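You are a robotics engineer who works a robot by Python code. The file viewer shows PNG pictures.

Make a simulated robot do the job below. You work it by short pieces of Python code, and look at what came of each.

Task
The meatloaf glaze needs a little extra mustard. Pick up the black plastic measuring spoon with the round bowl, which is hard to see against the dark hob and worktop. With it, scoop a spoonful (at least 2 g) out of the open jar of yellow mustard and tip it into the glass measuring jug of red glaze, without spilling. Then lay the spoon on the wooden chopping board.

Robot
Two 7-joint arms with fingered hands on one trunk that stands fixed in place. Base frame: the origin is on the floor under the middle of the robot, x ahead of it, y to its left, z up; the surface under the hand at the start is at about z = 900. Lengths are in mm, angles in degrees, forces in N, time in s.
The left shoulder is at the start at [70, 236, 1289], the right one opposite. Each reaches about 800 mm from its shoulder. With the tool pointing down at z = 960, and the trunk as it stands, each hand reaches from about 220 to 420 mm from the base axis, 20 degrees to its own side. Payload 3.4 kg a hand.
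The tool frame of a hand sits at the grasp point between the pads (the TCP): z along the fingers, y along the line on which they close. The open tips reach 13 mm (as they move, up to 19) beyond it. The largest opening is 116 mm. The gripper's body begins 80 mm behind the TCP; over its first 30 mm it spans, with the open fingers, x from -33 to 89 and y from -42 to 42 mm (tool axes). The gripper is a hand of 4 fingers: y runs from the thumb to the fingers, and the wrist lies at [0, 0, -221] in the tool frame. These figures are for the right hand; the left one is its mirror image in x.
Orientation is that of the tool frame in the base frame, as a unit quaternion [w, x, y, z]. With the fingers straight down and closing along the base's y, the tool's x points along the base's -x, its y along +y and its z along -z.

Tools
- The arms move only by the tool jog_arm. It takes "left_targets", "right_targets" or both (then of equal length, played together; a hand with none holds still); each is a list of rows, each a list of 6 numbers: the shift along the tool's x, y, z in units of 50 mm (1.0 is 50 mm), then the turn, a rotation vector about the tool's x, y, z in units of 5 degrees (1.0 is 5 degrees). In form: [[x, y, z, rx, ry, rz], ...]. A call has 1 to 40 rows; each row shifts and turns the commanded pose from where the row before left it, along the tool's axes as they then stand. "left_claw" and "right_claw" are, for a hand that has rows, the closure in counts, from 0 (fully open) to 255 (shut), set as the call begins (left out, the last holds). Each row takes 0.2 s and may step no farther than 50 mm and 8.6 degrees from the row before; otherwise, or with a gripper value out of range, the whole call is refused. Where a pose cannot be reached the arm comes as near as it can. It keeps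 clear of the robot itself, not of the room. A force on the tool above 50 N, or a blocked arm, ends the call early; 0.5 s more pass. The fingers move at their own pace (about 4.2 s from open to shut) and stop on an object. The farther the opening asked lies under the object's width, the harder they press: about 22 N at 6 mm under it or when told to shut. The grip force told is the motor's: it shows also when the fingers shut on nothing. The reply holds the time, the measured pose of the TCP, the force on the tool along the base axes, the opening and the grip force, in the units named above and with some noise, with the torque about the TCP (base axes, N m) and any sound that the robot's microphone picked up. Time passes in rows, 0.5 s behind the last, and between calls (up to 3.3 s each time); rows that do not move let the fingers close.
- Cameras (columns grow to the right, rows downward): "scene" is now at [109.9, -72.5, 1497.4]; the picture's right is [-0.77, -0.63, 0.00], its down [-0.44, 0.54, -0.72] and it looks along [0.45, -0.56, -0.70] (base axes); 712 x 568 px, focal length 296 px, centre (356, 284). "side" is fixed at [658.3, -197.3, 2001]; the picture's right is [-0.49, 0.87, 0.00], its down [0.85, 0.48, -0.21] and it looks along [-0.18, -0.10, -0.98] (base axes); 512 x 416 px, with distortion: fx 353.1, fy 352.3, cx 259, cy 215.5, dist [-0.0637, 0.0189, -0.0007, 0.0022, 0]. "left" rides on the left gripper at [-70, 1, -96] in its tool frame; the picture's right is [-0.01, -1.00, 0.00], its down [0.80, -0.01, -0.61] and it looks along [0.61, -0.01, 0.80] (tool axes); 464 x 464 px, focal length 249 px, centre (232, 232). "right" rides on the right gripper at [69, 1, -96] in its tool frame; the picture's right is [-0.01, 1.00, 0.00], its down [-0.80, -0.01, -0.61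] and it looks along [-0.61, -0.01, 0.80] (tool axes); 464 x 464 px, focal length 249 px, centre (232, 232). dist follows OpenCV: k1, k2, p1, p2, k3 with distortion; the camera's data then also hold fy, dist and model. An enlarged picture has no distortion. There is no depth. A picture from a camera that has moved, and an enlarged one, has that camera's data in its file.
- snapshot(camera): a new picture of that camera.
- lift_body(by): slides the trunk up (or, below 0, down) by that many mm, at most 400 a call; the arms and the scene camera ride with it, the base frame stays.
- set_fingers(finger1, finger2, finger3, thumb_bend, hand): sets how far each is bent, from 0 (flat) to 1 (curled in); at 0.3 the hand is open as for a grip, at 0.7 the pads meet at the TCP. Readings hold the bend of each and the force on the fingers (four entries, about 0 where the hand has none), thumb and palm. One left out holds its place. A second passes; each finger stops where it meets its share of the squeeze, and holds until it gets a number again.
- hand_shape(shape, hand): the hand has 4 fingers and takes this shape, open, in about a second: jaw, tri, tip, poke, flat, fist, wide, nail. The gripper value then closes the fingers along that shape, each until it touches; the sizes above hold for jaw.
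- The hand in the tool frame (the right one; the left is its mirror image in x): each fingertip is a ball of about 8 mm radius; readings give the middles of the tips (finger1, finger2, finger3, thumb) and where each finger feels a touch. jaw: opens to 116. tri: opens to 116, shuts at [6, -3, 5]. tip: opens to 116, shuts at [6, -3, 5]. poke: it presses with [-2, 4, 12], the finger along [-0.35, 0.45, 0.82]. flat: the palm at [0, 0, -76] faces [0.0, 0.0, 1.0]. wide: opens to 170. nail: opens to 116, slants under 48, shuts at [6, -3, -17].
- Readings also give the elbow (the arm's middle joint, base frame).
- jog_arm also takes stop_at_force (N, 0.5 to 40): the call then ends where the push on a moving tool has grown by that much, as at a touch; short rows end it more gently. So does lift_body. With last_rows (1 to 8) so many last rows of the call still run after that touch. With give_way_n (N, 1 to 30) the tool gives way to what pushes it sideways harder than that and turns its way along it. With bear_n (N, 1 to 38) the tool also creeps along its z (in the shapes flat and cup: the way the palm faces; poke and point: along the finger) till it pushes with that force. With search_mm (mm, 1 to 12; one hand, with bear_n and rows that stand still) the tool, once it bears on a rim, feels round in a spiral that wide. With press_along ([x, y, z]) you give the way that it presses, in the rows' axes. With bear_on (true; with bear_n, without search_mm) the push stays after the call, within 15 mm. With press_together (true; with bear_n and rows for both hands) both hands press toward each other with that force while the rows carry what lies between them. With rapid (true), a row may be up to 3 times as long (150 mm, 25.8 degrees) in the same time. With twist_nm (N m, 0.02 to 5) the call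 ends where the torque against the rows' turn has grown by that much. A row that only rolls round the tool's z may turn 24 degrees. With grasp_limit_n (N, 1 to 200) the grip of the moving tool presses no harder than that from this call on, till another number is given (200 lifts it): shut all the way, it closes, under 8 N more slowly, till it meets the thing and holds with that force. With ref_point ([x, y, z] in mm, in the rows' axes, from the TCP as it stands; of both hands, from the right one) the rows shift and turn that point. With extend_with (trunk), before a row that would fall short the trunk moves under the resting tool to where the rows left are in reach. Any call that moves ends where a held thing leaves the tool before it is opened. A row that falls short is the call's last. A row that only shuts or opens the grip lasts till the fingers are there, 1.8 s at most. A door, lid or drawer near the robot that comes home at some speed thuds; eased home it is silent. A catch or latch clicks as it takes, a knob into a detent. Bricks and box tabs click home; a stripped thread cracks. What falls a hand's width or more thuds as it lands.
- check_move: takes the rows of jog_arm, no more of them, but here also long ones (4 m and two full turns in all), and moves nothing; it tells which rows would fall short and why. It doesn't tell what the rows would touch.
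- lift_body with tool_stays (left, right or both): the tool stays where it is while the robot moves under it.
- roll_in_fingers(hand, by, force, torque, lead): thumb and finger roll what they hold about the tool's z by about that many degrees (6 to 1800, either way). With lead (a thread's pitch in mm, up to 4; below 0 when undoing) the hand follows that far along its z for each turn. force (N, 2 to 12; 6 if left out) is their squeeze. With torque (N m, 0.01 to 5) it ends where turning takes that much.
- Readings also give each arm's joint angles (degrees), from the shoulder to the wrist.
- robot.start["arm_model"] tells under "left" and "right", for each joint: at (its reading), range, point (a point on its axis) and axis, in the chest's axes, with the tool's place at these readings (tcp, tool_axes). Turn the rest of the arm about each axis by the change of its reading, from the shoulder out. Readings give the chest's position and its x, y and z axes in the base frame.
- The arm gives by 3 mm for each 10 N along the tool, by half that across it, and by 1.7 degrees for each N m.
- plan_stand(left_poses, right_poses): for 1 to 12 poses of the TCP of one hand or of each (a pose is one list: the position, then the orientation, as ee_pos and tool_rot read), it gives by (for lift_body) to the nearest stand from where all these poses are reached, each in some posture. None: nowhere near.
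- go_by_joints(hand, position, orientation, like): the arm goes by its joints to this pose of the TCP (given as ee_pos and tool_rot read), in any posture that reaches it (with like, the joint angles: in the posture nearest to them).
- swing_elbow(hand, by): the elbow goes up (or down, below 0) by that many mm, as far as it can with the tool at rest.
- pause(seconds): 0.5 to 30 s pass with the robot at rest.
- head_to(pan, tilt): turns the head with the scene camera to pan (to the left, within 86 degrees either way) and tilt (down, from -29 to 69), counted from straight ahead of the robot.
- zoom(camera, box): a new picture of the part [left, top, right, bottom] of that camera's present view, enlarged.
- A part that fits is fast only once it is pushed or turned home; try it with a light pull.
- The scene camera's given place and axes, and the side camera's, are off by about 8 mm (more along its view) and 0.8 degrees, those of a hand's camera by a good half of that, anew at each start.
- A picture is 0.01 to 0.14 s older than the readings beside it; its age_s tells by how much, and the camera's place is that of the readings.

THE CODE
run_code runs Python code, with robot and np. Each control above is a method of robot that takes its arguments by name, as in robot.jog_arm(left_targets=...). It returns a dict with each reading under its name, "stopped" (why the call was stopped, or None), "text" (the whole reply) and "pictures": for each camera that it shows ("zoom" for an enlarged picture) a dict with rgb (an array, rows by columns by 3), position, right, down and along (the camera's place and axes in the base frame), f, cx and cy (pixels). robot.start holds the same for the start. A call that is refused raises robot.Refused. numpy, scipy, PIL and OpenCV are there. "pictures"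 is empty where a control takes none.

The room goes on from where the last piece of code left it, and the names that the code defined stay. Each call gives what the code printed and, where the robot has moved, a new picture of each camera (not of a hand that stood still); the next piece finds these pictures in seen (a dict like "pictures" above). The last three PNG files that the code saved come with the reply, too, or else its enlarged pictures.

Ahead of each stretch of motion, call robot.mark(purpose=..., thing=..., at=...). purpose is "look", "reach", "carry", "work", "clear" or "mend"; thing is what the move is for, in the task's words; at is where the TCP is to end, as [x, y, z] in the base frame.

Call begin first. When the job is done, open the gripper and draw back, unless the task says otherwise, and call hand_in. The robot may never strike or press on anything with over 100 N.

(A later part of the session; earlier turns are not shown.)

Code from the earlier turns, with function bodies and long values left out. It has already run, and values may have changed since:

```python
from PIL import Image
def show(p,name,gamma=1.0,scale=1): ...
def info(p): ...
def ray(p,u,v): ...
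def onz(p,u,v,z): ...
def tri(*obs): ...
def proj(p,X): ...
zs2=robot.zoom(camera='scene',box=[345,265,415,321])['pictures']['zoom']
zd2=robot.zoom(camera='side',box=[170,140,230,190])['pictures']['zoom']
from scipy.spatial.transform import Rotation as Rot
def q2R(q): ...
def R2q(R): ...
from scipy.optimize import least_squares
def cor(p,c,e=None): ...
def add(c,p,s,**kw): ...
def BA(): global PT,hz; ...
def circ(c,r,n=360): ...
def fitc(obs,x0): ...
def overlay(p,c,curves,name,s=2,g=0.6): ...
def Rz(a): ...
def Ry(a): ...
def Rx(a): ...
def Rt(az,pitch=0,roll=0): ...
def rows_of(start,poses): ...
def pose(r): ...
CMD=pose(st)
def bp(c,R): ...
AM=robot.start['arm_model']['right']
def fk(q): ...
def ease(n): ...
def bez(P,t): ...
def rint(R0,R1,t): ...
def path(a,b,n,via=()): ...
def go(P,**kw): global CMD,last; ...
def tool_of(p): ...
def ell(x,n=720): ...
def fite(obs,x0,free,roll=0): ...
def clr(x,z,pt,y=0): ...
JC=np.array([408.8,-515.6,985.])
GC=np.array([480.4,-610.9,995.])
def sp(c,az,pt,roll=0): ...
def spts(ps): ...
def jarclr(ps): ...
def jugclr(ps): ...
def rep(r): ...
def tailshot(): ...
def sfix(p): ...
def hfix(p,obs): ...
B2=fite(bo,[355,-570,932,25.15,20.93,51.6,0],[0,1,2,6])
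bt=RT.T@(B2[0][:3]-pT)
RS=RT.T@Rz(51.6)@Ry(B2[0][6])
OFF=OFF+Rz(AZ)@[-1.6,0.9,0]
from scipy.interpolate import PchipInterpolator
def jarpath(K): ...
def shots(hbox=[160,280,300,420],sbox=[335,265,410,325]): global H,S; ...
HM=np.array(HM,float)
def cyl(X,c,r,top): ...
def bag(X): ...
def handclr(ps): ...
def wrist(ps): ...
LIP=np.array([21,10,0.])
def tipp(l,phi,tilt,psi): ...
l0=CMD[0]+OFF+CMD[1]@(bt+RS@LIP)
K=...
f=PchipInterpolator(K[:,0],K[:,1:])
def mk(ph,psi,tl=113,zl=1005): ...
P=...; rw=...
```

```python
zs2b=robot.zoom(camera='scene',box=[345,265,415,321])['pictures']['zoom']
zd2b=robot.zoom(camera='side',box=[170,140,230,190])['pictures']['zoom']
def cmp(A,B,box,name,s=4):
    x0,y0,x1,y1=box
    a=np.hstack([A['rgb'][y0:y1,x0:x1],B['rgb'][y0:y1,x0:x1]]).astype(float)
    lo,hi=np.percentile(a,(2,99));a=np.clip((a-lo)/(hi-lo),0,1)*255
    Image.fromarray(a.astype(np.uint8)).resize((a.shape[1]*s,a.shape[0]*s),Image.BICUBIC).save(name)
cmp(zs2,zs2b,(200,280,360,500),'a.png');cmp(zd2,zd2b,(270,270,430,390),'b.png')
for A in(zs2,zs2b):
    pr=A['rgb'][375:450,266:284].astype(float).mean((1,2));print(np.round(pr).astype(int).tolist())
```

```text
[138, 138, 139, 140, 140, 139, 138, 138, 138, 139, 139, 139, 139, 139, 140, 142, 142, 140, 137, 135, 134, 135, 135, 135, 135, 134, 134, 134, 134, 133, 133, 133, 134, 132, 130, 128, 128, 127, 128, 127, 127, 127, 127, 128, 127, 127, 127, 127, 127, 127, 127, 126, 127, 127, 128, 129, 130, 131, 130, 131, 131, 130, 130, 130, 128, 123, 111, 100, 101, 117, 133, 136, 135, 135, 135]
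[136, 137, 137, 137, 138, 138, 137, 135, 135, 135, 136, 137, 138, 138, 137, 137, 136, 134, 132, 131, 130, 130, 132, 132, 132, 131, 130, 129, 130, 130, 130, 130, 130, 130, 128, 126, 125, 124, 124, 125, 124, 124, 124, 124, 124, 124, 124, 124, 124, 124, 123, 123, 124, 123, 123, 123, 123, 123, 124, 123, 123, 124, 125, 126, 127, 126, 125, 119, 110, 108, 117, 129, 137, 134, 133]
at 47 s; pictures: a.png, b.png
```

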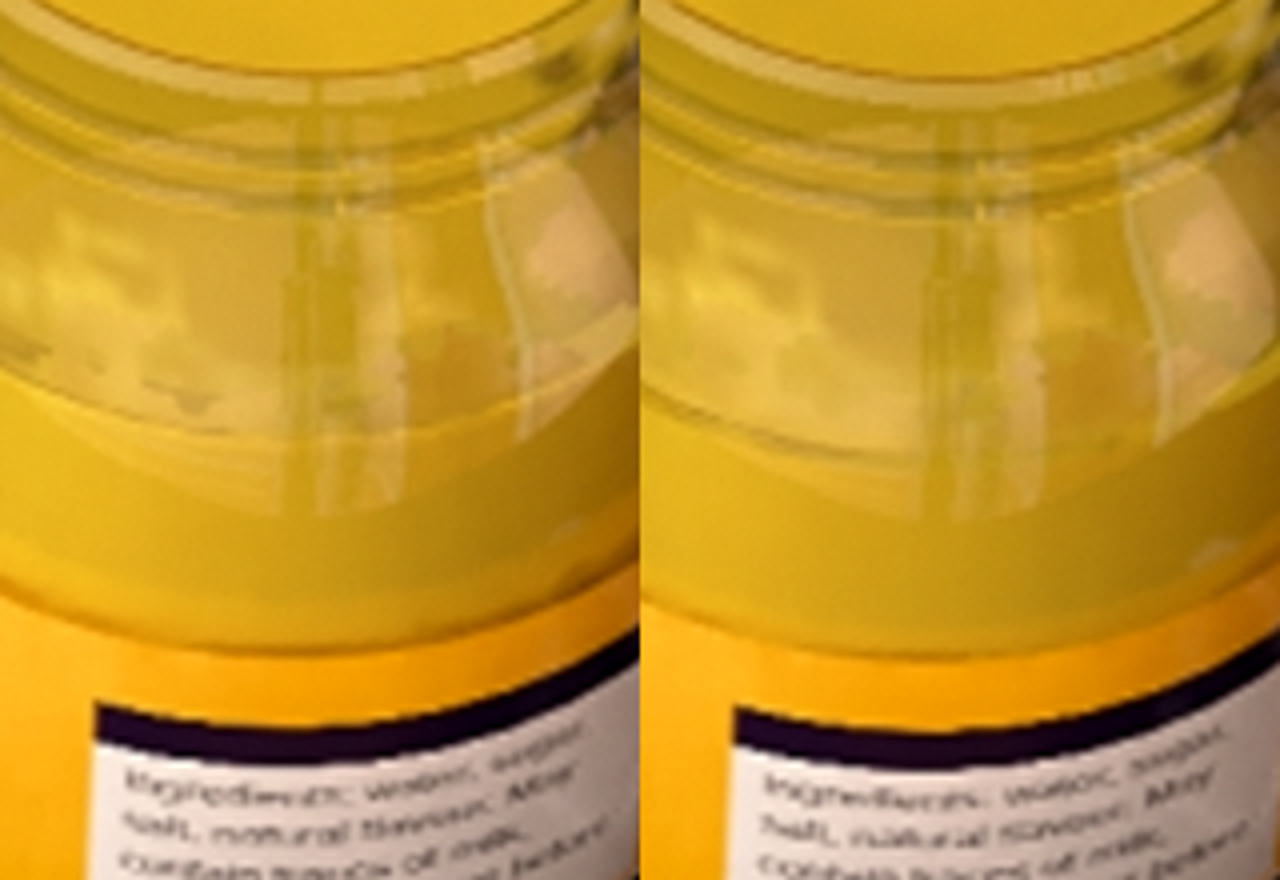

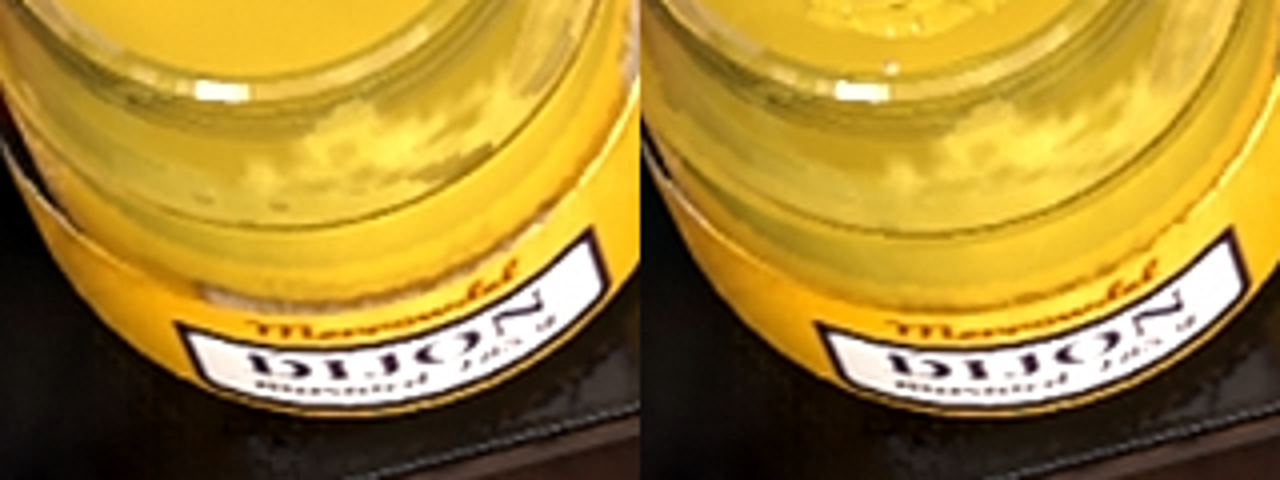

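```python
K=np.array([(0,*l0,58,1,0),(3,*(l0+[6,-8,9]),58,0,8),(8,455,-565,1027,55,0,34),(13,480,-604,1025,52,3,41),(17,482,-608,1019,55,24,43),(21,481,-610,1011,66,50,43),(25,480,-611,1004,81,74,40),(29,480,-611,1001,95,94,36),(32,480,-611,1001,100,102,35)],float)
f=PchipInterpolator(K[:,0],K[:,1:])
P=[tipp(v[:3],*v[3:]) for v in f(np.arange(1,33))];TIP=P
rw=np.array(rows_of(CMD,P));mn=np.min([handclr(p) for p in P],0)
print(mn.round(),(np.linalg.norm(rw[:,3:],axis=1)*5).max())
ck=robot.check_move(right_targets=rw.tolist())['text'];print(ck)
if ck.startswith('every') and mn.min()>15:
    robot.mark(purpose='carry',thing='spoonful of mustard',at=[float(x) for x in P[12][0].round()])
    r=go(P[:13])
    if not r['stopped']:
        robot.mark(purpose='work',thing='glass measuring jug of red glaze',at=[float(x) for x in P[-1][0].round()])
        r=go(P[13:])
    shots(hbox=[130,250,330,450],sbox=[325,215,425,300])
    Dd=robot.zoom(camera='side',box=[135,135,225,208])['pictures']['zoom'];show(Dd,'c.png',.7,2)
```

```text
[ 30.  30.  44.  27. 122. 147.  88.  20.  22.] 7.48880786274674
every row is in reach
right fingertips at the last pose, as now bent (base frame): [[401.0, -599.0, 1107.0], [424.0, -597.0, 1077.0], [438.0, -593.0, 1087.0], [417.0, -593.0, 1118.0]]
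stopped None t 50.6 pos [ 372.1 -634.7 1017.7] err [-0.7 -1.7 -0.1] [0.1  0.09 0.12]
right_force: [-0.2, -0.6, -0.1]
right_torque: [0.01, 0.0, 0.0]
right_grip_width: 5.4
right_grasp_force: 9.1
right_bend: [0.74, 0.75, 0.74, 0.48]
right_finger forces: [6.2, 5.5, 5.7, 0.0, 6.1, 0.1]
right_fingertips: [[18.4, 9.8, -19.3], [-19.4, 8.5, -18.2], [-18.7, -8.0, -17.3], [18.9, -10.1, -18.1]]
right_touch: [[21.8, 6.3, -10.1], [-13.4, 6.0, -8.1], [-14.0, -5.9, -9.9], [23.4, -7.3, -9.5]]
right_joint angles: [1.1, 104.5, -28.1, 77.9, -68.9, 63.2, 59.3]
right_elbow: [93.8, -504.0, 1348.0]
chest position: [3.2, -3.5, 1289.8]
stopped None t 55.1 pos [ 424.6 -612.3 1099.8] err [-0.  -0.9 -0.6] [-0.21 -0.04  0.07]
right_force: [0.2, 0.6, 0.2]
right_torque: [-0.02, 0.0, 0.01]
right_grip_width: 5.4
right_grasp_force: 8.9
right_bend: [0.74, 0.75, 0.74, 0.48]
right_finger forces: [5.5, 6.2, 5.9, 0.0, 5.8, 0.0]
right_fingertips: [[18.4, 9.8, -19.3], [-19.4, 8.5, -18.2], [-18.7, -8.0, -17.3], [18.9, -10.1, -18.1]]
right_touch: [[23.1, 5.9, -10.7], [-14.4, 5.4, -9.7], [-14.2, -6.0, -9.0], [22.5, -7.2, -10.5]]
right_joint angles: [-62.5, 139.8, -2.8, 103.4, -145.0, 99.6, 108.2]
right_elbow: [269.9, -413.0, 1358.2]
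chest position: [3.5, -3.2, 1290.9]
[ 2.4305473  -2.40575059  0.89154286] [ 0.54372832 -2.93935091 -2.16184408]
at 55 s; pictures: scene, right, side, a.png, b.png, c.png
```

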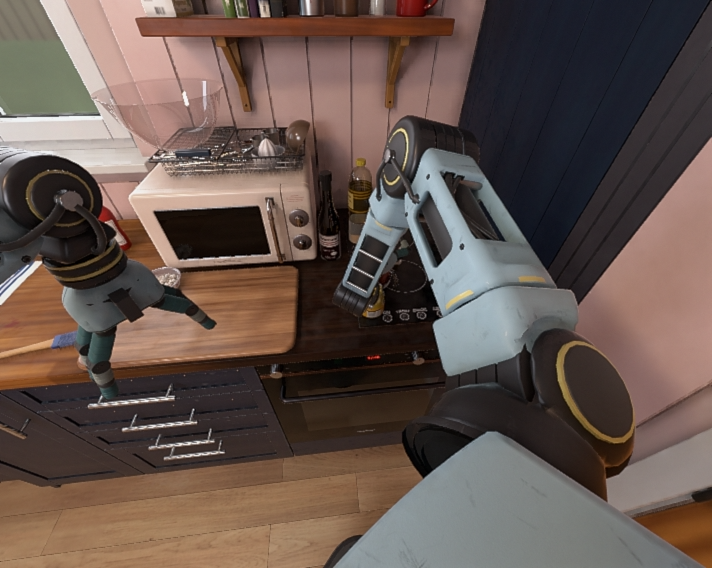

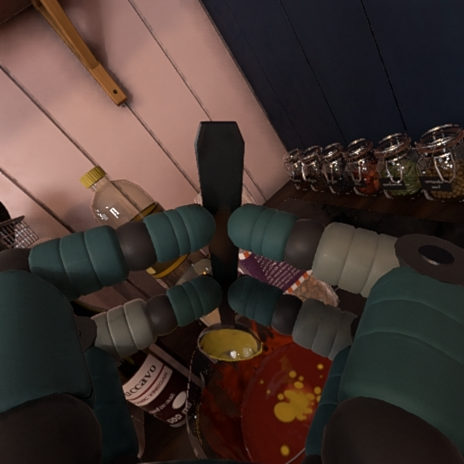

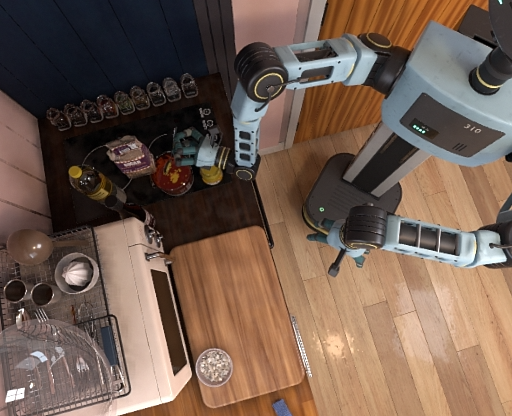

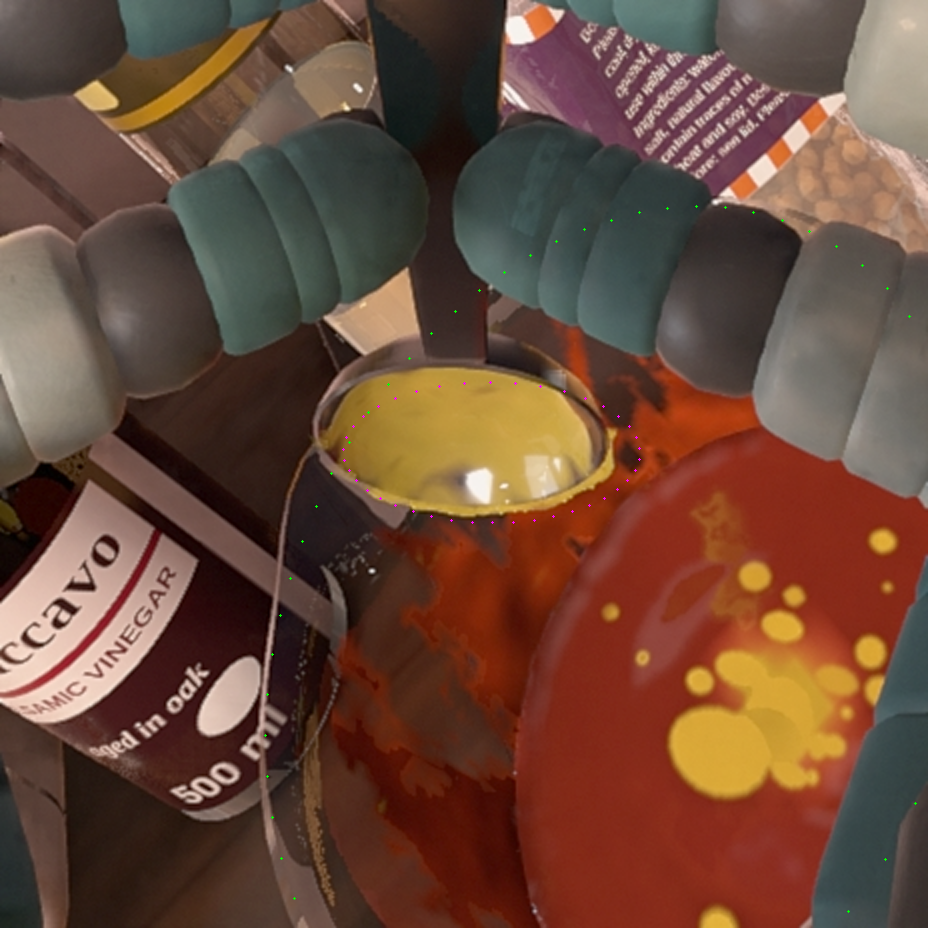

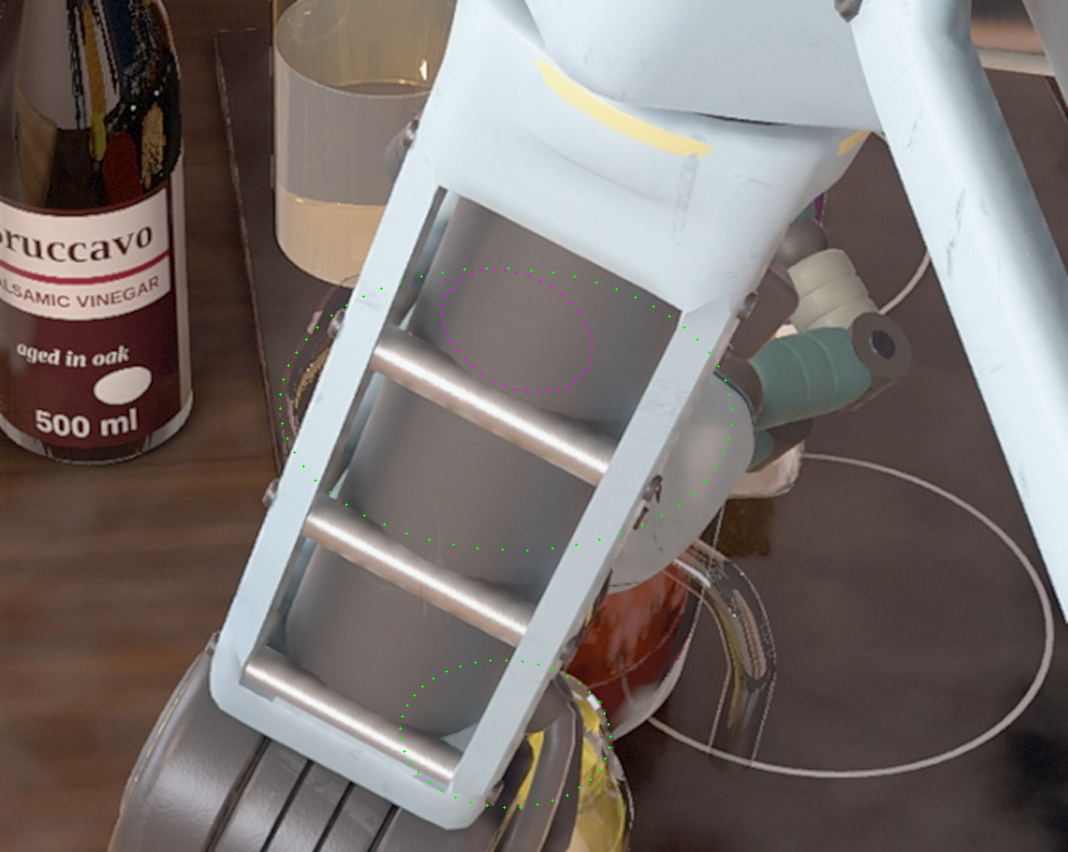

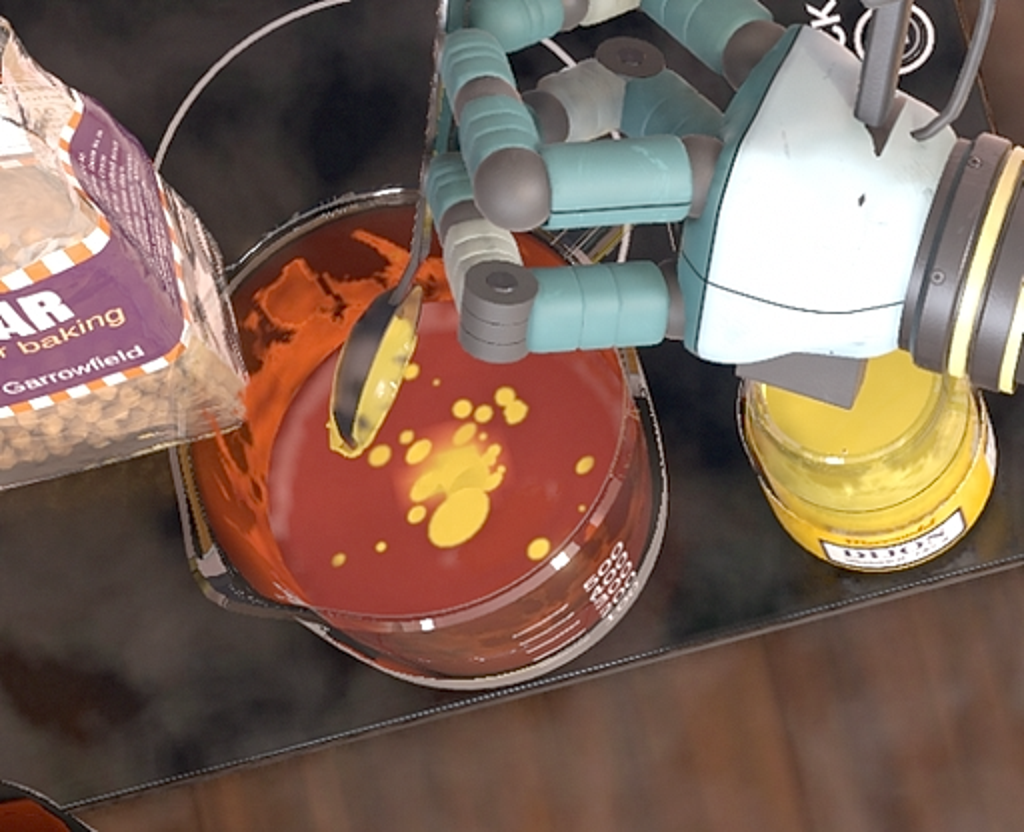

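```python
A1=robot.zoom(camera='right',box=[185,305,345,465])['pictures']['zoom']
B1=robot.zoom(camera='side',box=[152,152,200,191])['pictures']['zoom']
r=robot.pause(seconds=1.5);rep(r)
A2=robot.zoom(camera='right',box=[185,305,345,465])['pictures']['zoom']
B2=robot.zoom(camera='side',box=[152,152,200,191])['pictures']['zoom']
Image.fromarray((255*(np.hstack([A1['rgb'],A2['rgb']])/255.)**.7).astype(np.uint8)).resize((1392,696),Image.BICUBIC).save('a.png')
Image.fromarray((255*(np.hstack([B1['rgb'],B2['rgb']])/255.)**.8).astype(np.uint8)).resize((1536,624),Image.BICUBIC).save('b.png')
sb=robot.zoom(camera='scene',box=[215,250,345,370])['pictures']['zoom'];show(sb,'c.png',.7,1.5)
db=robot.zoom(camera='side',box=[155,210,295,324])['pictures']['zoom'];show(db,'d.png',.7,2)
```

```text
Traceback (most recent call last):
  File "code42", line 2, in <module>
    A1=robot.zoom(camera='right',box=[185,305,345,465])['pictures']['zoom']
       ~~~~~~~~~~^^^^^^^^^^^^^^^^^^^^^^^^^^^^^^^^^^^^^^
Refused: 465 is not a number from 0 to 464
at 55 s; pictures: none, as the robot has not moved
```

```python
A1=robot.zoom(camera='right',box=[185,304,345,464])['pictures']['zoom']
B1=robot.zoom(camera='side',box=[152,152,200,191])['pictures']['zoom']
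r=robot.pause(seconds=1.5);rep(r)
A2=robot.zoom(camera='right',box=[185,304,345,464])['pictures']['zoom']
B2=robot.zoom(camera='side',box=[152,152,200,191])['pictures']['zoom']
im=Image.new('RGB',(1024,880));im.paste(Image.fromarray((255*(np.hstack([A1['rgb'],A2['rgb']])/255.)**.7).astype(np.uint8)),(0,0));im.paste(Image.fromarray(np.hstack([B1['rgb'],B2['rgb']])),(0,464));im.save('a.png')
sb=robot.zoom(camera='scene',box=[215,250,345,370])['pictures']['zoom'];show(sb,'b.png',.7,1.5)
db=robot.zoom(camera='side',box=[155,210,295,324])['pictures']['zoom'];show(db,'c.png',.7,2)
```

```text
stopped None t 56.6 pos [ 424.7 -612.4 1099.5] err [ 0.1 -1.  -0.9] [-0.21 -0.04  0.07]
right_force: [-0.5, 0.0, -0.4]
right_mean force: [0.02, -0.01, -0.2]
right_torque: [-0.01, -0.02, -0.02]
right_grip_width: 5.4
right_grasp_force: 9.2
right_bend: [0.74, 0.75, 0.74, 0.48]
right_finger forces: [5.7, 5.9, 6.1, 0.1, 5.5, 0.0]
right_fingertips: [[18.9, 10.6, -18.4], [-19.4, 8.5, -18.2], [-18.7, -8.0, -17.3], [19.2, -9.8, -20.0]]
right_touch: [[23.2, 7.5, -9.8], [-14.2, 6.1, -10.0], [-14.9, -5.8, -10.0], [23.6, -6.8, -10.2]]
right_joint angles: [-62.5, 139.8, -2.8, 103.5, -145.1, 99.5, 108.2]
right_elbow: [269.9, -413.0, 1358.2]
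chest position: [3.5, -3.2, 1290.9]
at 57 s; pictures: scene, side, a.png, b.png, c.png
```

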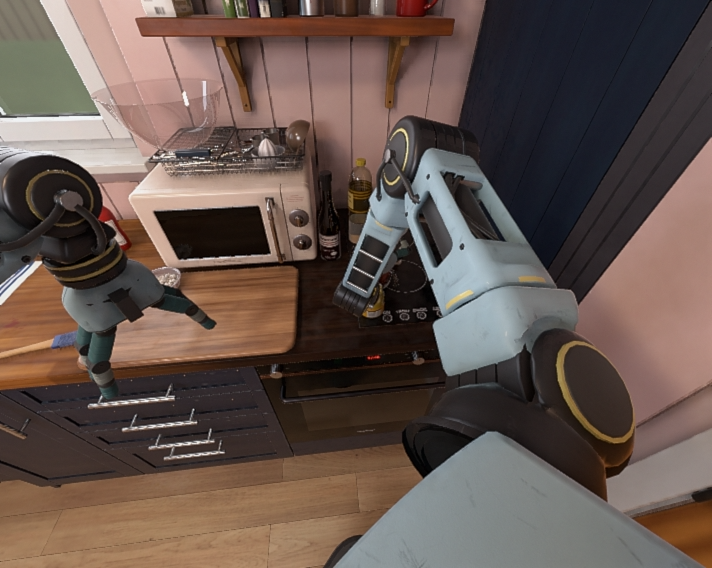

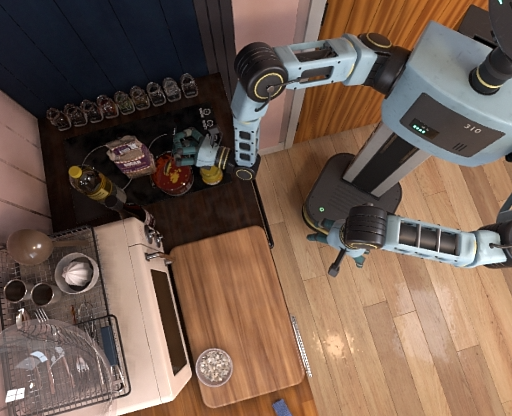

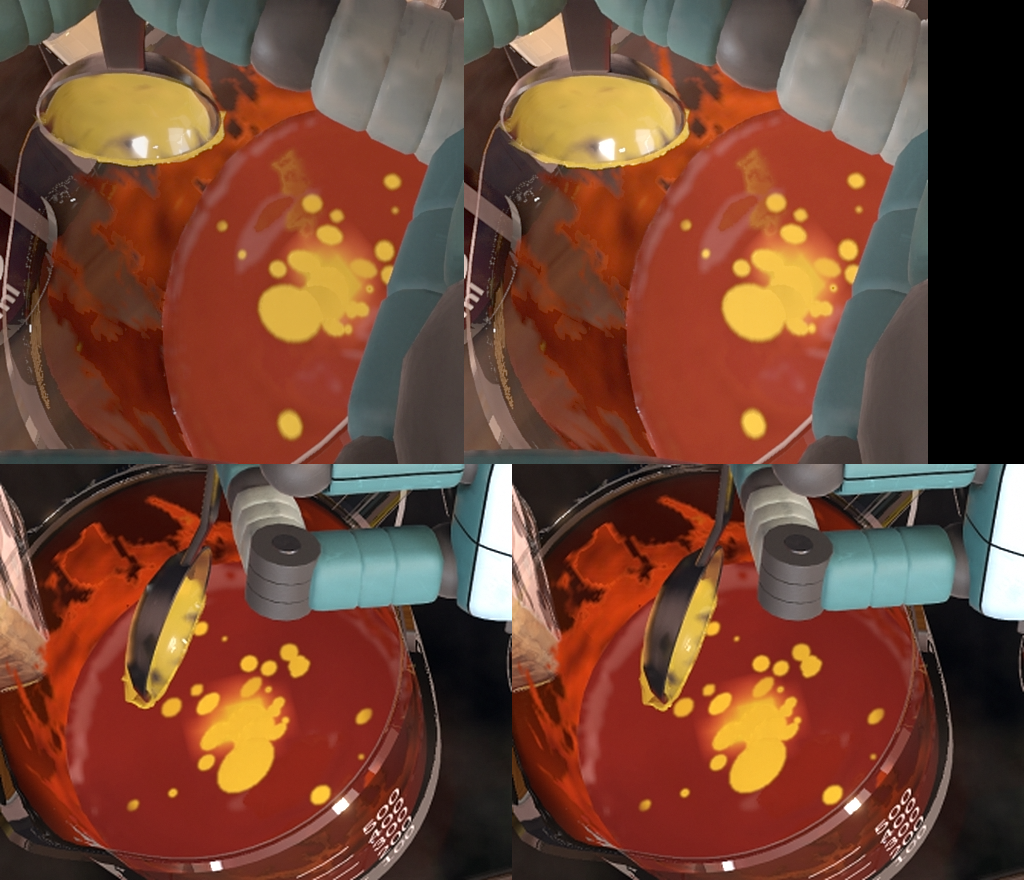

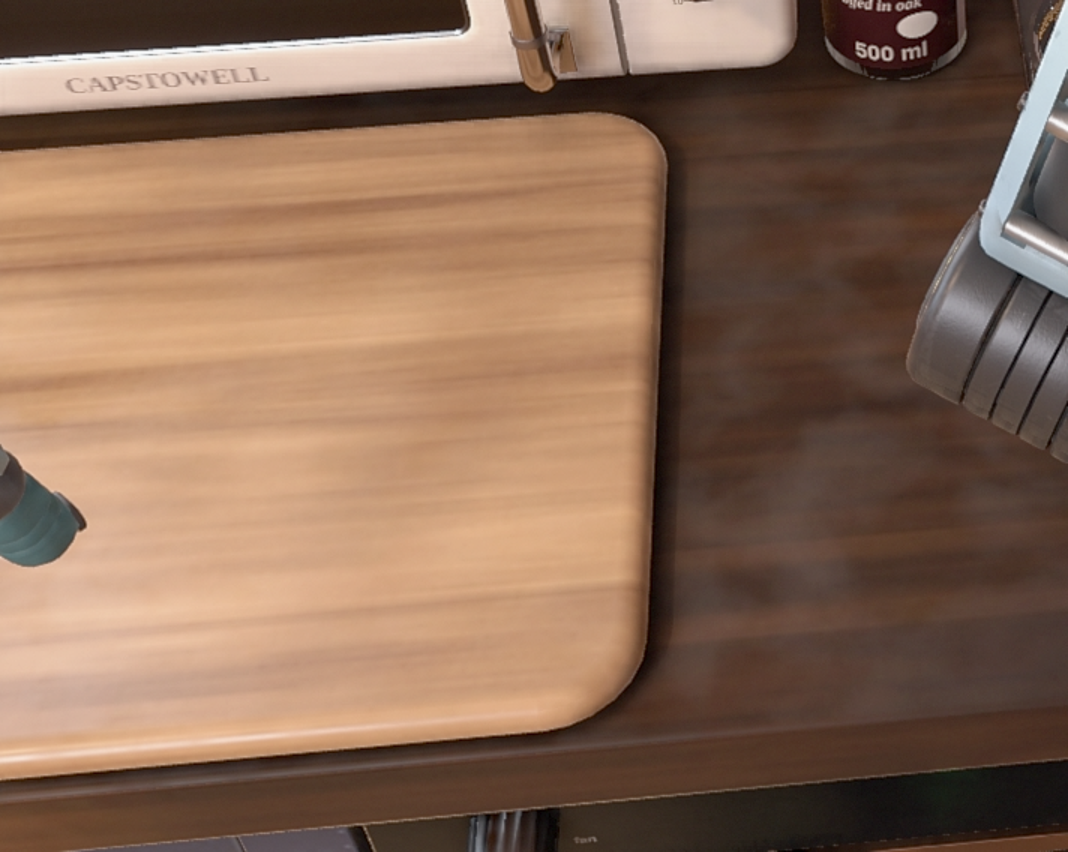

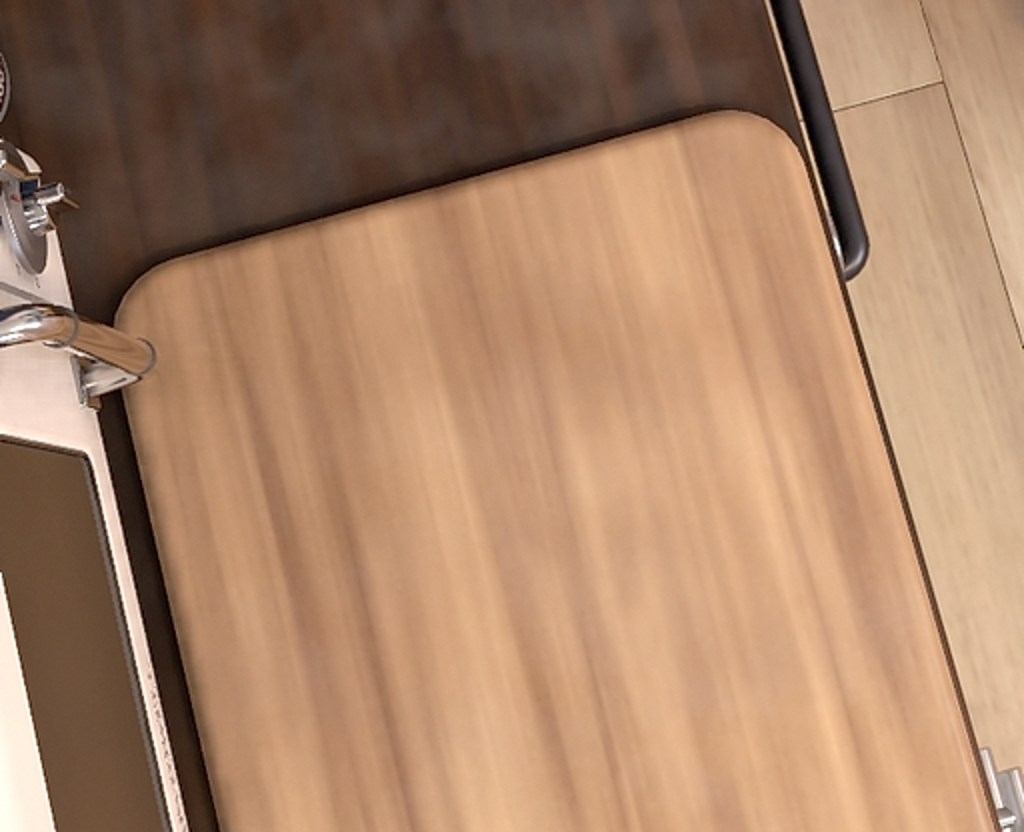

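```python
qs,qd=cor(sb,'scene'),cor(db,'side');U=Rz(45)
for z in(905,912,920,928):
    print(z,'back',[(onz(qs,u/1.5,v/1.5,z)@U)[:2].round().tolist() for u,v in((0,150),(590,113))],[(onz(qd,u/2,v/2,z)@U)[:2].round().tolist() for u,v in((218,830),(125,400))],
      'end',[(onz(qs,u/1.5,v/1.5,z)@U)[:2].round().tolist() for u,v in((666,180),(647,630))],[(onz(qd,u/2,v/2,z)@U)[:2].round().tolist() for u,v in((180,257),(705,114))],'front',(onz(qd,830/2,235/2,z)@U)[:2].round())
print('mw handle',onz(qd,150/2,358/2,950)@U)
Rb=Rz(40)@Ry(-.7)@RS.T
cb=U@[262,-672,0];cb[2]=921+10.5+22
for az in (45,30):
  for uv in((290,-650),(280,-625)):
    c=U@[*uv,935];ps=sp(c,az,0);print(az,uv,c.round(),'tail',((c-Rz(az)@[140,0,0])@U).round(),wrist(ps).round(),np.linalg.norm(wrist(ps)-[70,-236,1289]).round())
print(last['left_ee_pos'],last['left_elbow'])
```

```text
905 back [[407.0, -858.0], [156.0, -857.0]] [[357.0, -847.0], [174.0, -847.0]] end [[122.0, -810.0], [120.0, -578.0]] [[120.0, -811.0], [119.0, -575.0]] front [ 184. -536.]
912 back [[402.0, -850.0], [155.0, -849.0]] [[356.0, -845.0], [175.0, -845.0]] end [[121.0, -802.0], [119.0, -573.0]] [[121.0, -809.0], [120.0, -575.0]] front [ 185. -537.]
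920 back [[397.0, -840.0], [153.0, -839.0]] [[356.0, -843.0], [176.0, -843.0]] end [[119.0, -793.0], [118.0, -567.0]] [[123.0, -808.0], [121.0, -576.0]] front [ 186. -537.]
928 back [[392.0, -831.0], [151.0, -829.0]] [[356.0, -842.0], [177.0, -842.0]] end [[118.0, -784.0], [117.0, -561.0]] [[124.0, -806.0], [123.0, -576.0]] front [ 187. -538.]
mw handle [ 165.75097752 -823.24334404  950.        ]
45 (290, -650) [ 665. -255.  935.] tail [ 150. -650.  935.] [ 584. -331. 1143.] 543.0
45 (280, -625) [ 640. -244.  935.] tail [ 140. -625.  935.] [ 559. -321. 1143.] 518.0
30 (290, -650) [ 665. -255.  935.] tail [ 155. -614.  935.] [ 566. -308. 1143.] 522.0
30 (280, -625) [ 640. -244.  935.] tail [ 145. -589.  935.] [ 541. -297. 1143.] 497.0
[465.8, -89.5, 1165.2] [337.1, 183.5, 1326.6]
at 57 s; pictures: none, as the robot has not moved
```

```python
c1=U@[298,-645,919+10.5+16]
b0=CMD[0]+OFF+CMD[1]@bt;R1_=sp(c1,45,-0.7)[1]
P=[]
for t in ease(26):
    c=bez([b0,b0+[0,8,55],[590,-400,1060],c1+[-8,-12,55],c1],t)
    w=1-(1-t)**1.5
    R=rint(CMD[1],R1_,w);P.append((c-R@bt-OFF,R))
rw=np.array(rows_of(CMD,P));cl=np.array([handclr(p) for p in P]);print(cl.min(0).round(),(np.linalg.norm(rw[:,3:],axis=1)*5).max(),np.linalg.norm(rw[:,:3],axis=1).max())
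print(np.array([wrist(p) for p in P[::3]]).round())
print('v min',min((np.r_[HM[:,:3]@p[1].T+p[0],spts(p)]@U)[:,1].min() for p in P[10:]))
ck=robot.check_move(right_targets=rw.tolist()+[[0,0,.4,0,0,0]])['text'];print(ck)
if ck.startswith('every') and cl.min()>10:
    robot.mark(purpose='carry',thing='black plastic measuring spoon',at=[float(x) for x in (P[-1][0]-[0,0,16]).round()])
    r=go(P)
    shots(hbox=[100,100,360,400],sbox=[195,265,315,360])
    Dd=robot.zoom(camera='side',box=[135,135,295,310])['pictures']['zoom'];show(Dd,'c.png',.7,2)
```

```text
[ 80.  47.  47.  45.  96. 171.  17.  32.  66.] 6.956636874674813 0.6970960069102625
[[ 373. -399. 1076.]
 [ 380. -401. 1119.]
 [ 403. -398. 1187.]
 [ 444. -386. 1241.]
 [ 495. -365. 1257.]
 [ 540. -343. 1237.]
 [ 569. -329. 1200.]
 [ 581. -324. 1168.]
 [ 584. -324. 1153.]]
v min -747.5065191177116
right hand would fall short: row 19, 20, 21, 22, 23, 24, 27 (row 19: joint 1, 2 at its end (1 is at the shoulder); short by 20.0 mm and 3.0 degrees; another posture of the arm reaches the last pose; with extend_with the robot looks for a place from which the rows are in reach)
right fingertips at the last pose, as now bent (base frame): [[584.0, -314.0, 927.0], [612.0, -289.0, 932.0], [624.0, -301.0, 932.0], [598.0, -329.0, 928.0]]
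at 57 s; pictures: scene, side
```

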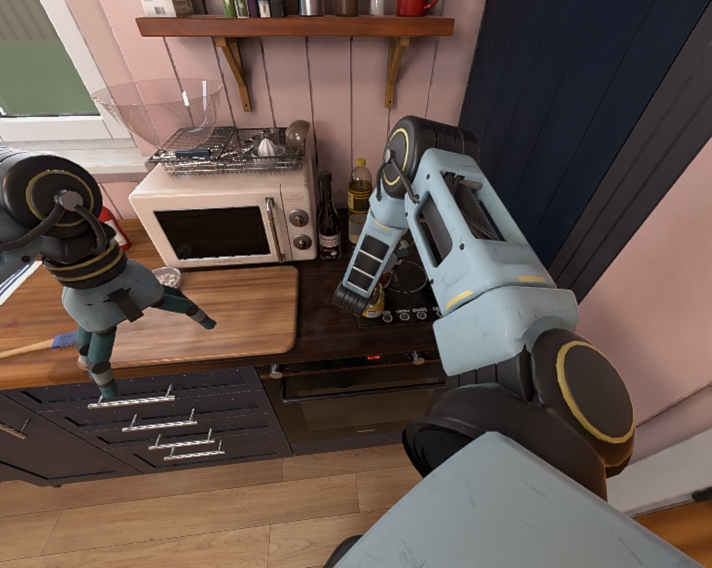

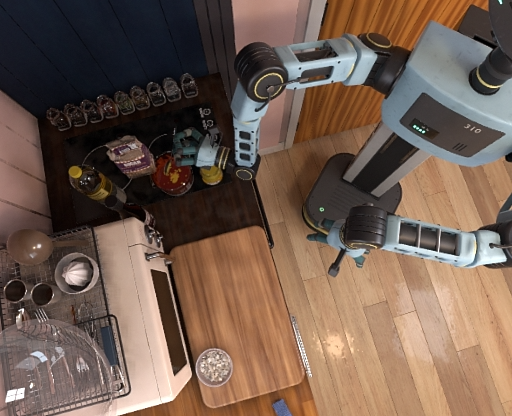

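```python
qn=np.array(last['right_joint angles']);print(fk(qn)[0],CMD[0])
RG=np.array(AM['range'])
def ik(ps,q0,w=0.02):
    def f(q):
        p,R,_=fk(q);return np.r_[p-ps[0],np.degrees(Rot.from_matrix(ps[1].T@R).as_rotvec())*4,(q-q0)*w]
    s=least_squares(f,np.clip(q0,RG[:,0]+3,RG[:,1]-3),bounds=(RG[:,0]+2,RG[:,1]-2));return s.x,np.linalg.norm(s.fun[:6])
def jsim(qa,qb,n=12):
    for t in np.linspace(0,1,n+1):
        p,R,J=fk(qa+(qb-qa)*t);nz=(R@RS)[:,2]
        print(round(t,2),'bowl',(p+R@bt).round(),'tcp',p.round(),'tilt',round(np.degrees(np.arccos(np.clip(nz[2],-1,1)))),'elb',J[3].round(),handclr((p-OFF,R)).round())
pre=sp(c1+[0,0,40],45,-.7)
for q0 in([70,30,-70,45,-80,80,0],[100,25,-90,45,-90,80,0],[60,15,-20,45,-140,80,0]):
    qb,e=ik(pre,np.array(q0,float));print(qb.round(),e)
qb,e=ik(pre,np.array([70,30,-70,45,-80,80,0.]));jsim(qn,qb)
```

```text
[ 420.72213419 -610.41144596 1100.16687743] [ 424.61782851 -611.3664058  1100.4287224 ]
[ 72.  40. -77.  59. -99.  78.  63.] 0.016924906017281634
[ 82.  40. -96.  59. -86.  72.  63.] 0.017044481554901864
[  49.   19.  -14.   59. -151.  100.   48.] 0.0110968514294013
0.0 bowl [ 471. -603. 1026.] tcp [ 421. -610. 1100.] tilt 102 elb [ 267. -413. 1359.] [ 90.  51.  46.  45. 140. 195. 103.  39.  65.]
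0.08 bowl [ 428. -682. 1068.] tcp [ 371. -677. 1138.] tilt 101 elb [ 226. -443. 1378.] [ 72.  83.  81.  90. 168. 174. 142.  55. 138.]
0.17 bowl [ 372. -737. 1081.] tcp [ 311. -724. 1146.] tilt 96 elb [ 183. -469. 1381.] [ 84. 107. 104. 110. 216. 203. 154. 118. 189.]
0.25 bowl [ 319. -766. 1062.] tcp [ 255. -749. 1124.] tilt 87 elb [ 144. -488. 1368.] [109. 122. 119. 115. 223. 249. 137. 161. 216.]
0.33 bowl [ 283. -768. 1019.] tcp [ 217. -753. 1078.] tilt 77 elb [ 113. -501. 1343.] [124. 121. 123. 109. 233. 252. 102. 177. 219.]
0.42 bowl [ 273. -747.  963.] tcp [ 203. -736. 1019.] tilt 65 elb [  96. -508. 1309.] [123. 107. 112.  90. 237. 251.  56. 159. 198.]
0.5 bowl [ 292. -705.  907.] tcp [ 217. -701.  957.] tilt 54 elb [  93. -509. 1272.] [121.  80.  84.  51. 228. 245.  11. 127. 157.]
0.58 bowl [ 336. -645.  862.] tcp [ 257. -651.  905.] tilt 43 elb [ 106. -503. 1236.] [116.  44.  42.  -2. 207. 234. -25.  89.  97.]
0.67 bowl [ 400. -573.  838.] tcp [ 318. -590.  871.] tilt 32 elb [ 132. -491. 1208.] [100.  16. -11. -28. 177. 222. -51.  31.  29.]
0.75 bowl [ 474. -492.  839.] tcp [ 391. -522.  861.] tilt 23 elb [ 168. -473. 1190.] [102. -20. -39. -18. 151. 206. -57.  16.  -2.]
0.83 bowl [ 548. -408.  867.] tcp [ 468. -450.  875.] tilt 15 elb [ 209. -449. 1187.] [148.  21. -18.  68. 131. 221. -39.  72.  27.]
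0.92 bowl [ 614. -324.  918.] tcp [ 541. -377.  914.] tilt 7 elb [ 251. -421. 1200.] [225.  99.  68. 147. 150. 260.   2. 125. 128.]
1.0 bowl [ 666. -242.  988.] tcp [ 604. -306.  972.] tilt 1 elb [ 289. -389. 1227.] [287. 175. 163. 237. 205. 325.  59. 217. 225.]
at 57 s; pictures: none, as the robot has not moved
```

```python
def way(cm,azm,c1,az1,n1=17,n2=18,hz_=1030):
    b0=CMD[0]+OFF+CMD[1]@bt;Rm=sp(cm,azm,0)[1];R1_=sp(c1,az1,-.7)[1];P=[]
    tt_=np.arange(1,n1+1)/n1
    for t in .55*tt_+.45*ease(n1):
        c=bez([b0,(b0+cm)/2+[0,0,5],cm],t);R=rint(CMD[1],Rm,t);P.append((c-R@bt-OFF,R))
    for t in ease(n2):
        c=bez([cm,[540,-450,hz_+10],[c1[0]-10,c1[1]-20,hz_+10],c1],t);R=rint(Rm,R1_,t);P.append((c-R@bt-OFF,R))
    return P
for cm,azm in(([462,-605,1028],10),([445,-575,1025],25),([420,-540,1022],40),([400,-500,1022],45)):
    P=way(np.array(cm,float),azm,U@[295,-635,946],45)
    rw=np.array(rows_of(CMD,P));cl=np.array([handclr(p) for p in P]);print(cm,cl.min(0).round(),(np.linalg.norm(rw[:,3:],axis=1)*5).max().round(1),np.linalg.norm(wrist(P[16])-[70,-511,1289]).round())
    print(robot.check_move(right_targets=rw.tolist()+[[0,0,.4,0,0,0]])['text'].split('\n')[0])
```

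```text
[462, -605, 1028] [ 38.  32.  39.  38. 124. 161.  17.  25.  42.] 8.1 306.0
every row is in reach
[445, -575, 1025] [ 46.  31.  38.  36. 117. 165.  17.  19.  40.] 7.7 298.0
every row is in reach
[420, -540, 1022] [ 61.  32.  36.  33. 113. 176.  17.  10.  27.] 7.5 287.0
every row is in reach
[400, -500, 1022] [ 83.  37.  36.  36. 120. 189.  17.   7.  23.] 7.4 264.0
every row is in reach
at 57 s; pictures: scene, side
```

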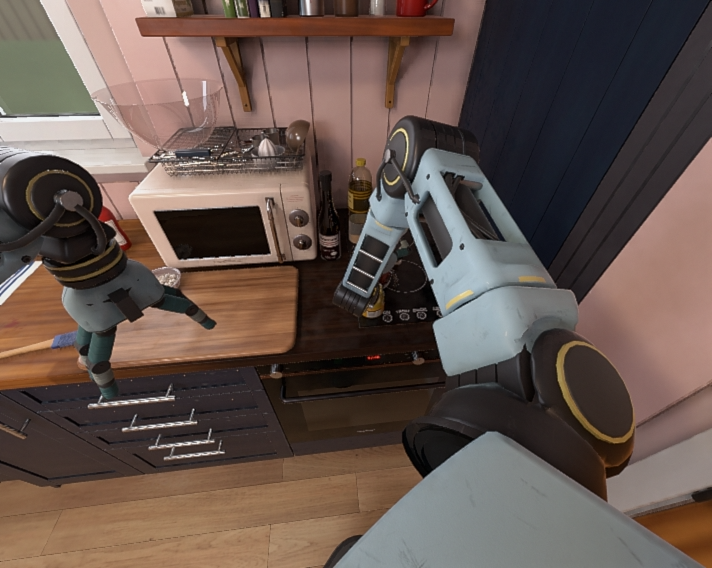

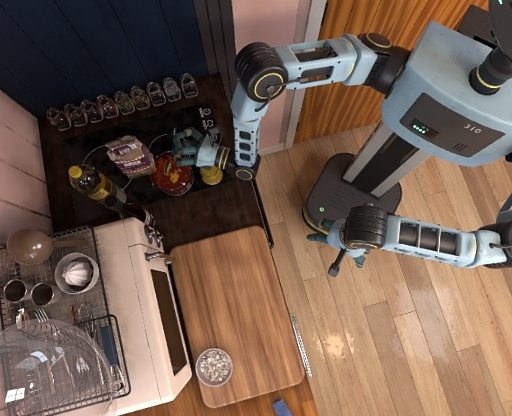

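```python
c1=U@[297,-638,946]
P=way(np.array([460,-600,1030.]),13,c1,45,n1=17,n2=18,hz_=1032)
rw=np.array(rows_of(CMD,P));cl=np.array([handclr(p) for p in P]);print(cl.min(0).round())
ck=robot.check_move(right_targets=rw.tolist()+[[0,0,.4,0,0,0]])['text'];print(ck)
if ck.startswith('every'):
    robot.mark(purpose='carry',thing='black plastic measuring spoon',at=[float(x) for x in (P[-1][0]-[0,0,16]).round()])
    r=go(P[:17])
    ck=robot.check_move(right_targets=rows_of(CMD,P[17:])+[[0,0,.4,0,0,0]])['text'];print(ck)
    if ck.startswith('every') and not r['stopped']:
        r=go(P[17:])
    shots(hbox=[100,100,360,400],sbox=[195,265,315,360])
    Dd=robot.zoom(camera='side',box=[135,135,295,310])['pictures']['zoom'];show(Dd,'c.png',.7,2)
```

```text
[ 38.  34.  41.  40. 121. 161.  17.  27.  44.]
every row is in reach
right fingertips at the last pose, as now bent (base frame): [[578.0, -310.0, 928.0], [606.0, -284.0, 933.0], [618.0, -297.0, 933.0], [592.0, -324.0, 929.0]]
stopped None t 60.6 pos [ 373.3 -619.7 1016.8] err [ 0.7 -2.  -1.3] [ 0.1  -0.04 -0.08]
right_force: [0.3, -0.1, -0.2]
right_torque: [0.01, 0.01, 0.01]
right_grip_width: 5.5
right_grasp_force: 8.6
right_bend: [0.74, 0.75, 0.75, 0.48]
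right_finger forces: [6.6, 5.8, 6.1, 0.0, 6.1, 0.0]
right_fingertips: [[18.9, 10.6, -18.4], [-19.4, 8.5, -18.2], [-18.7, -8.0, -17.3], [19.2, -9.8, -20.0]]
right_touch: [[21.7, 7.1, -9.9], [-14.4, 6.0, -10.3], [-14.1, -6.1, -9.7], [23.0, -6.7, -10.1]]
right_joint angles: [9.7, 104.5, -35.7, 81.2, -67.2, 62.2, 57.5]
right_elbow: [84.6, -504.4, 1345.4]
chest position: [3.0, -3.1, 1290.2]
every row is in reach
right fingertips at the last pose, as now bent (base frame): [[578.0, -310.0, 928.0], [606.0, -284.0, 933.0], [618.0, -297.0, 933.0], [592.0, -324.0, 929.0]]
stopped None t 64.6 pos [ 599.1 -303.4  932. ] err [ 1.1 -1.8 -1. ] [-0.01  0.    0.2 ]
right_force: [1.0, 0.1, -0.1]
right_torque: [0.01, 0.0, 0.0]
right_grip_width: 5.5
right_grasp_force: 9.7
right_bend: [0.74, 0.75, 0.74, 0.48]
right_finger forces: [6.7, 4.7, 5.1, 0.0, 6.2, 0.1]
right_fingertips: [[18.9, 10.6, -18.4], [-19.4, 8.5, -18.2], [-18.7, -8.0, -17.3], [19.5, -9.9, -17.8]]
right_touch: [[22.9, 5.6, -9.7], [-14.6, 7.1, -10.3], [-14.2, -6.1, -10.0], [22.9, -7.0, -10.0]]
right_joint angles: [52.0, 32.0, -42.0, 59.3, -126.2, 86.8, 58.0]
right_elbow: [273.4, -363.5, 1156.3]
chest position: [3.8, -1.8, 1290.4]
[ 2.27798371 -4.43292222 -2.32239702] [ 0.54372832 -2.93935091 -2.16184408]
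at 65 s; pictures: scene, right, side, a.png, b.png, c.png
```

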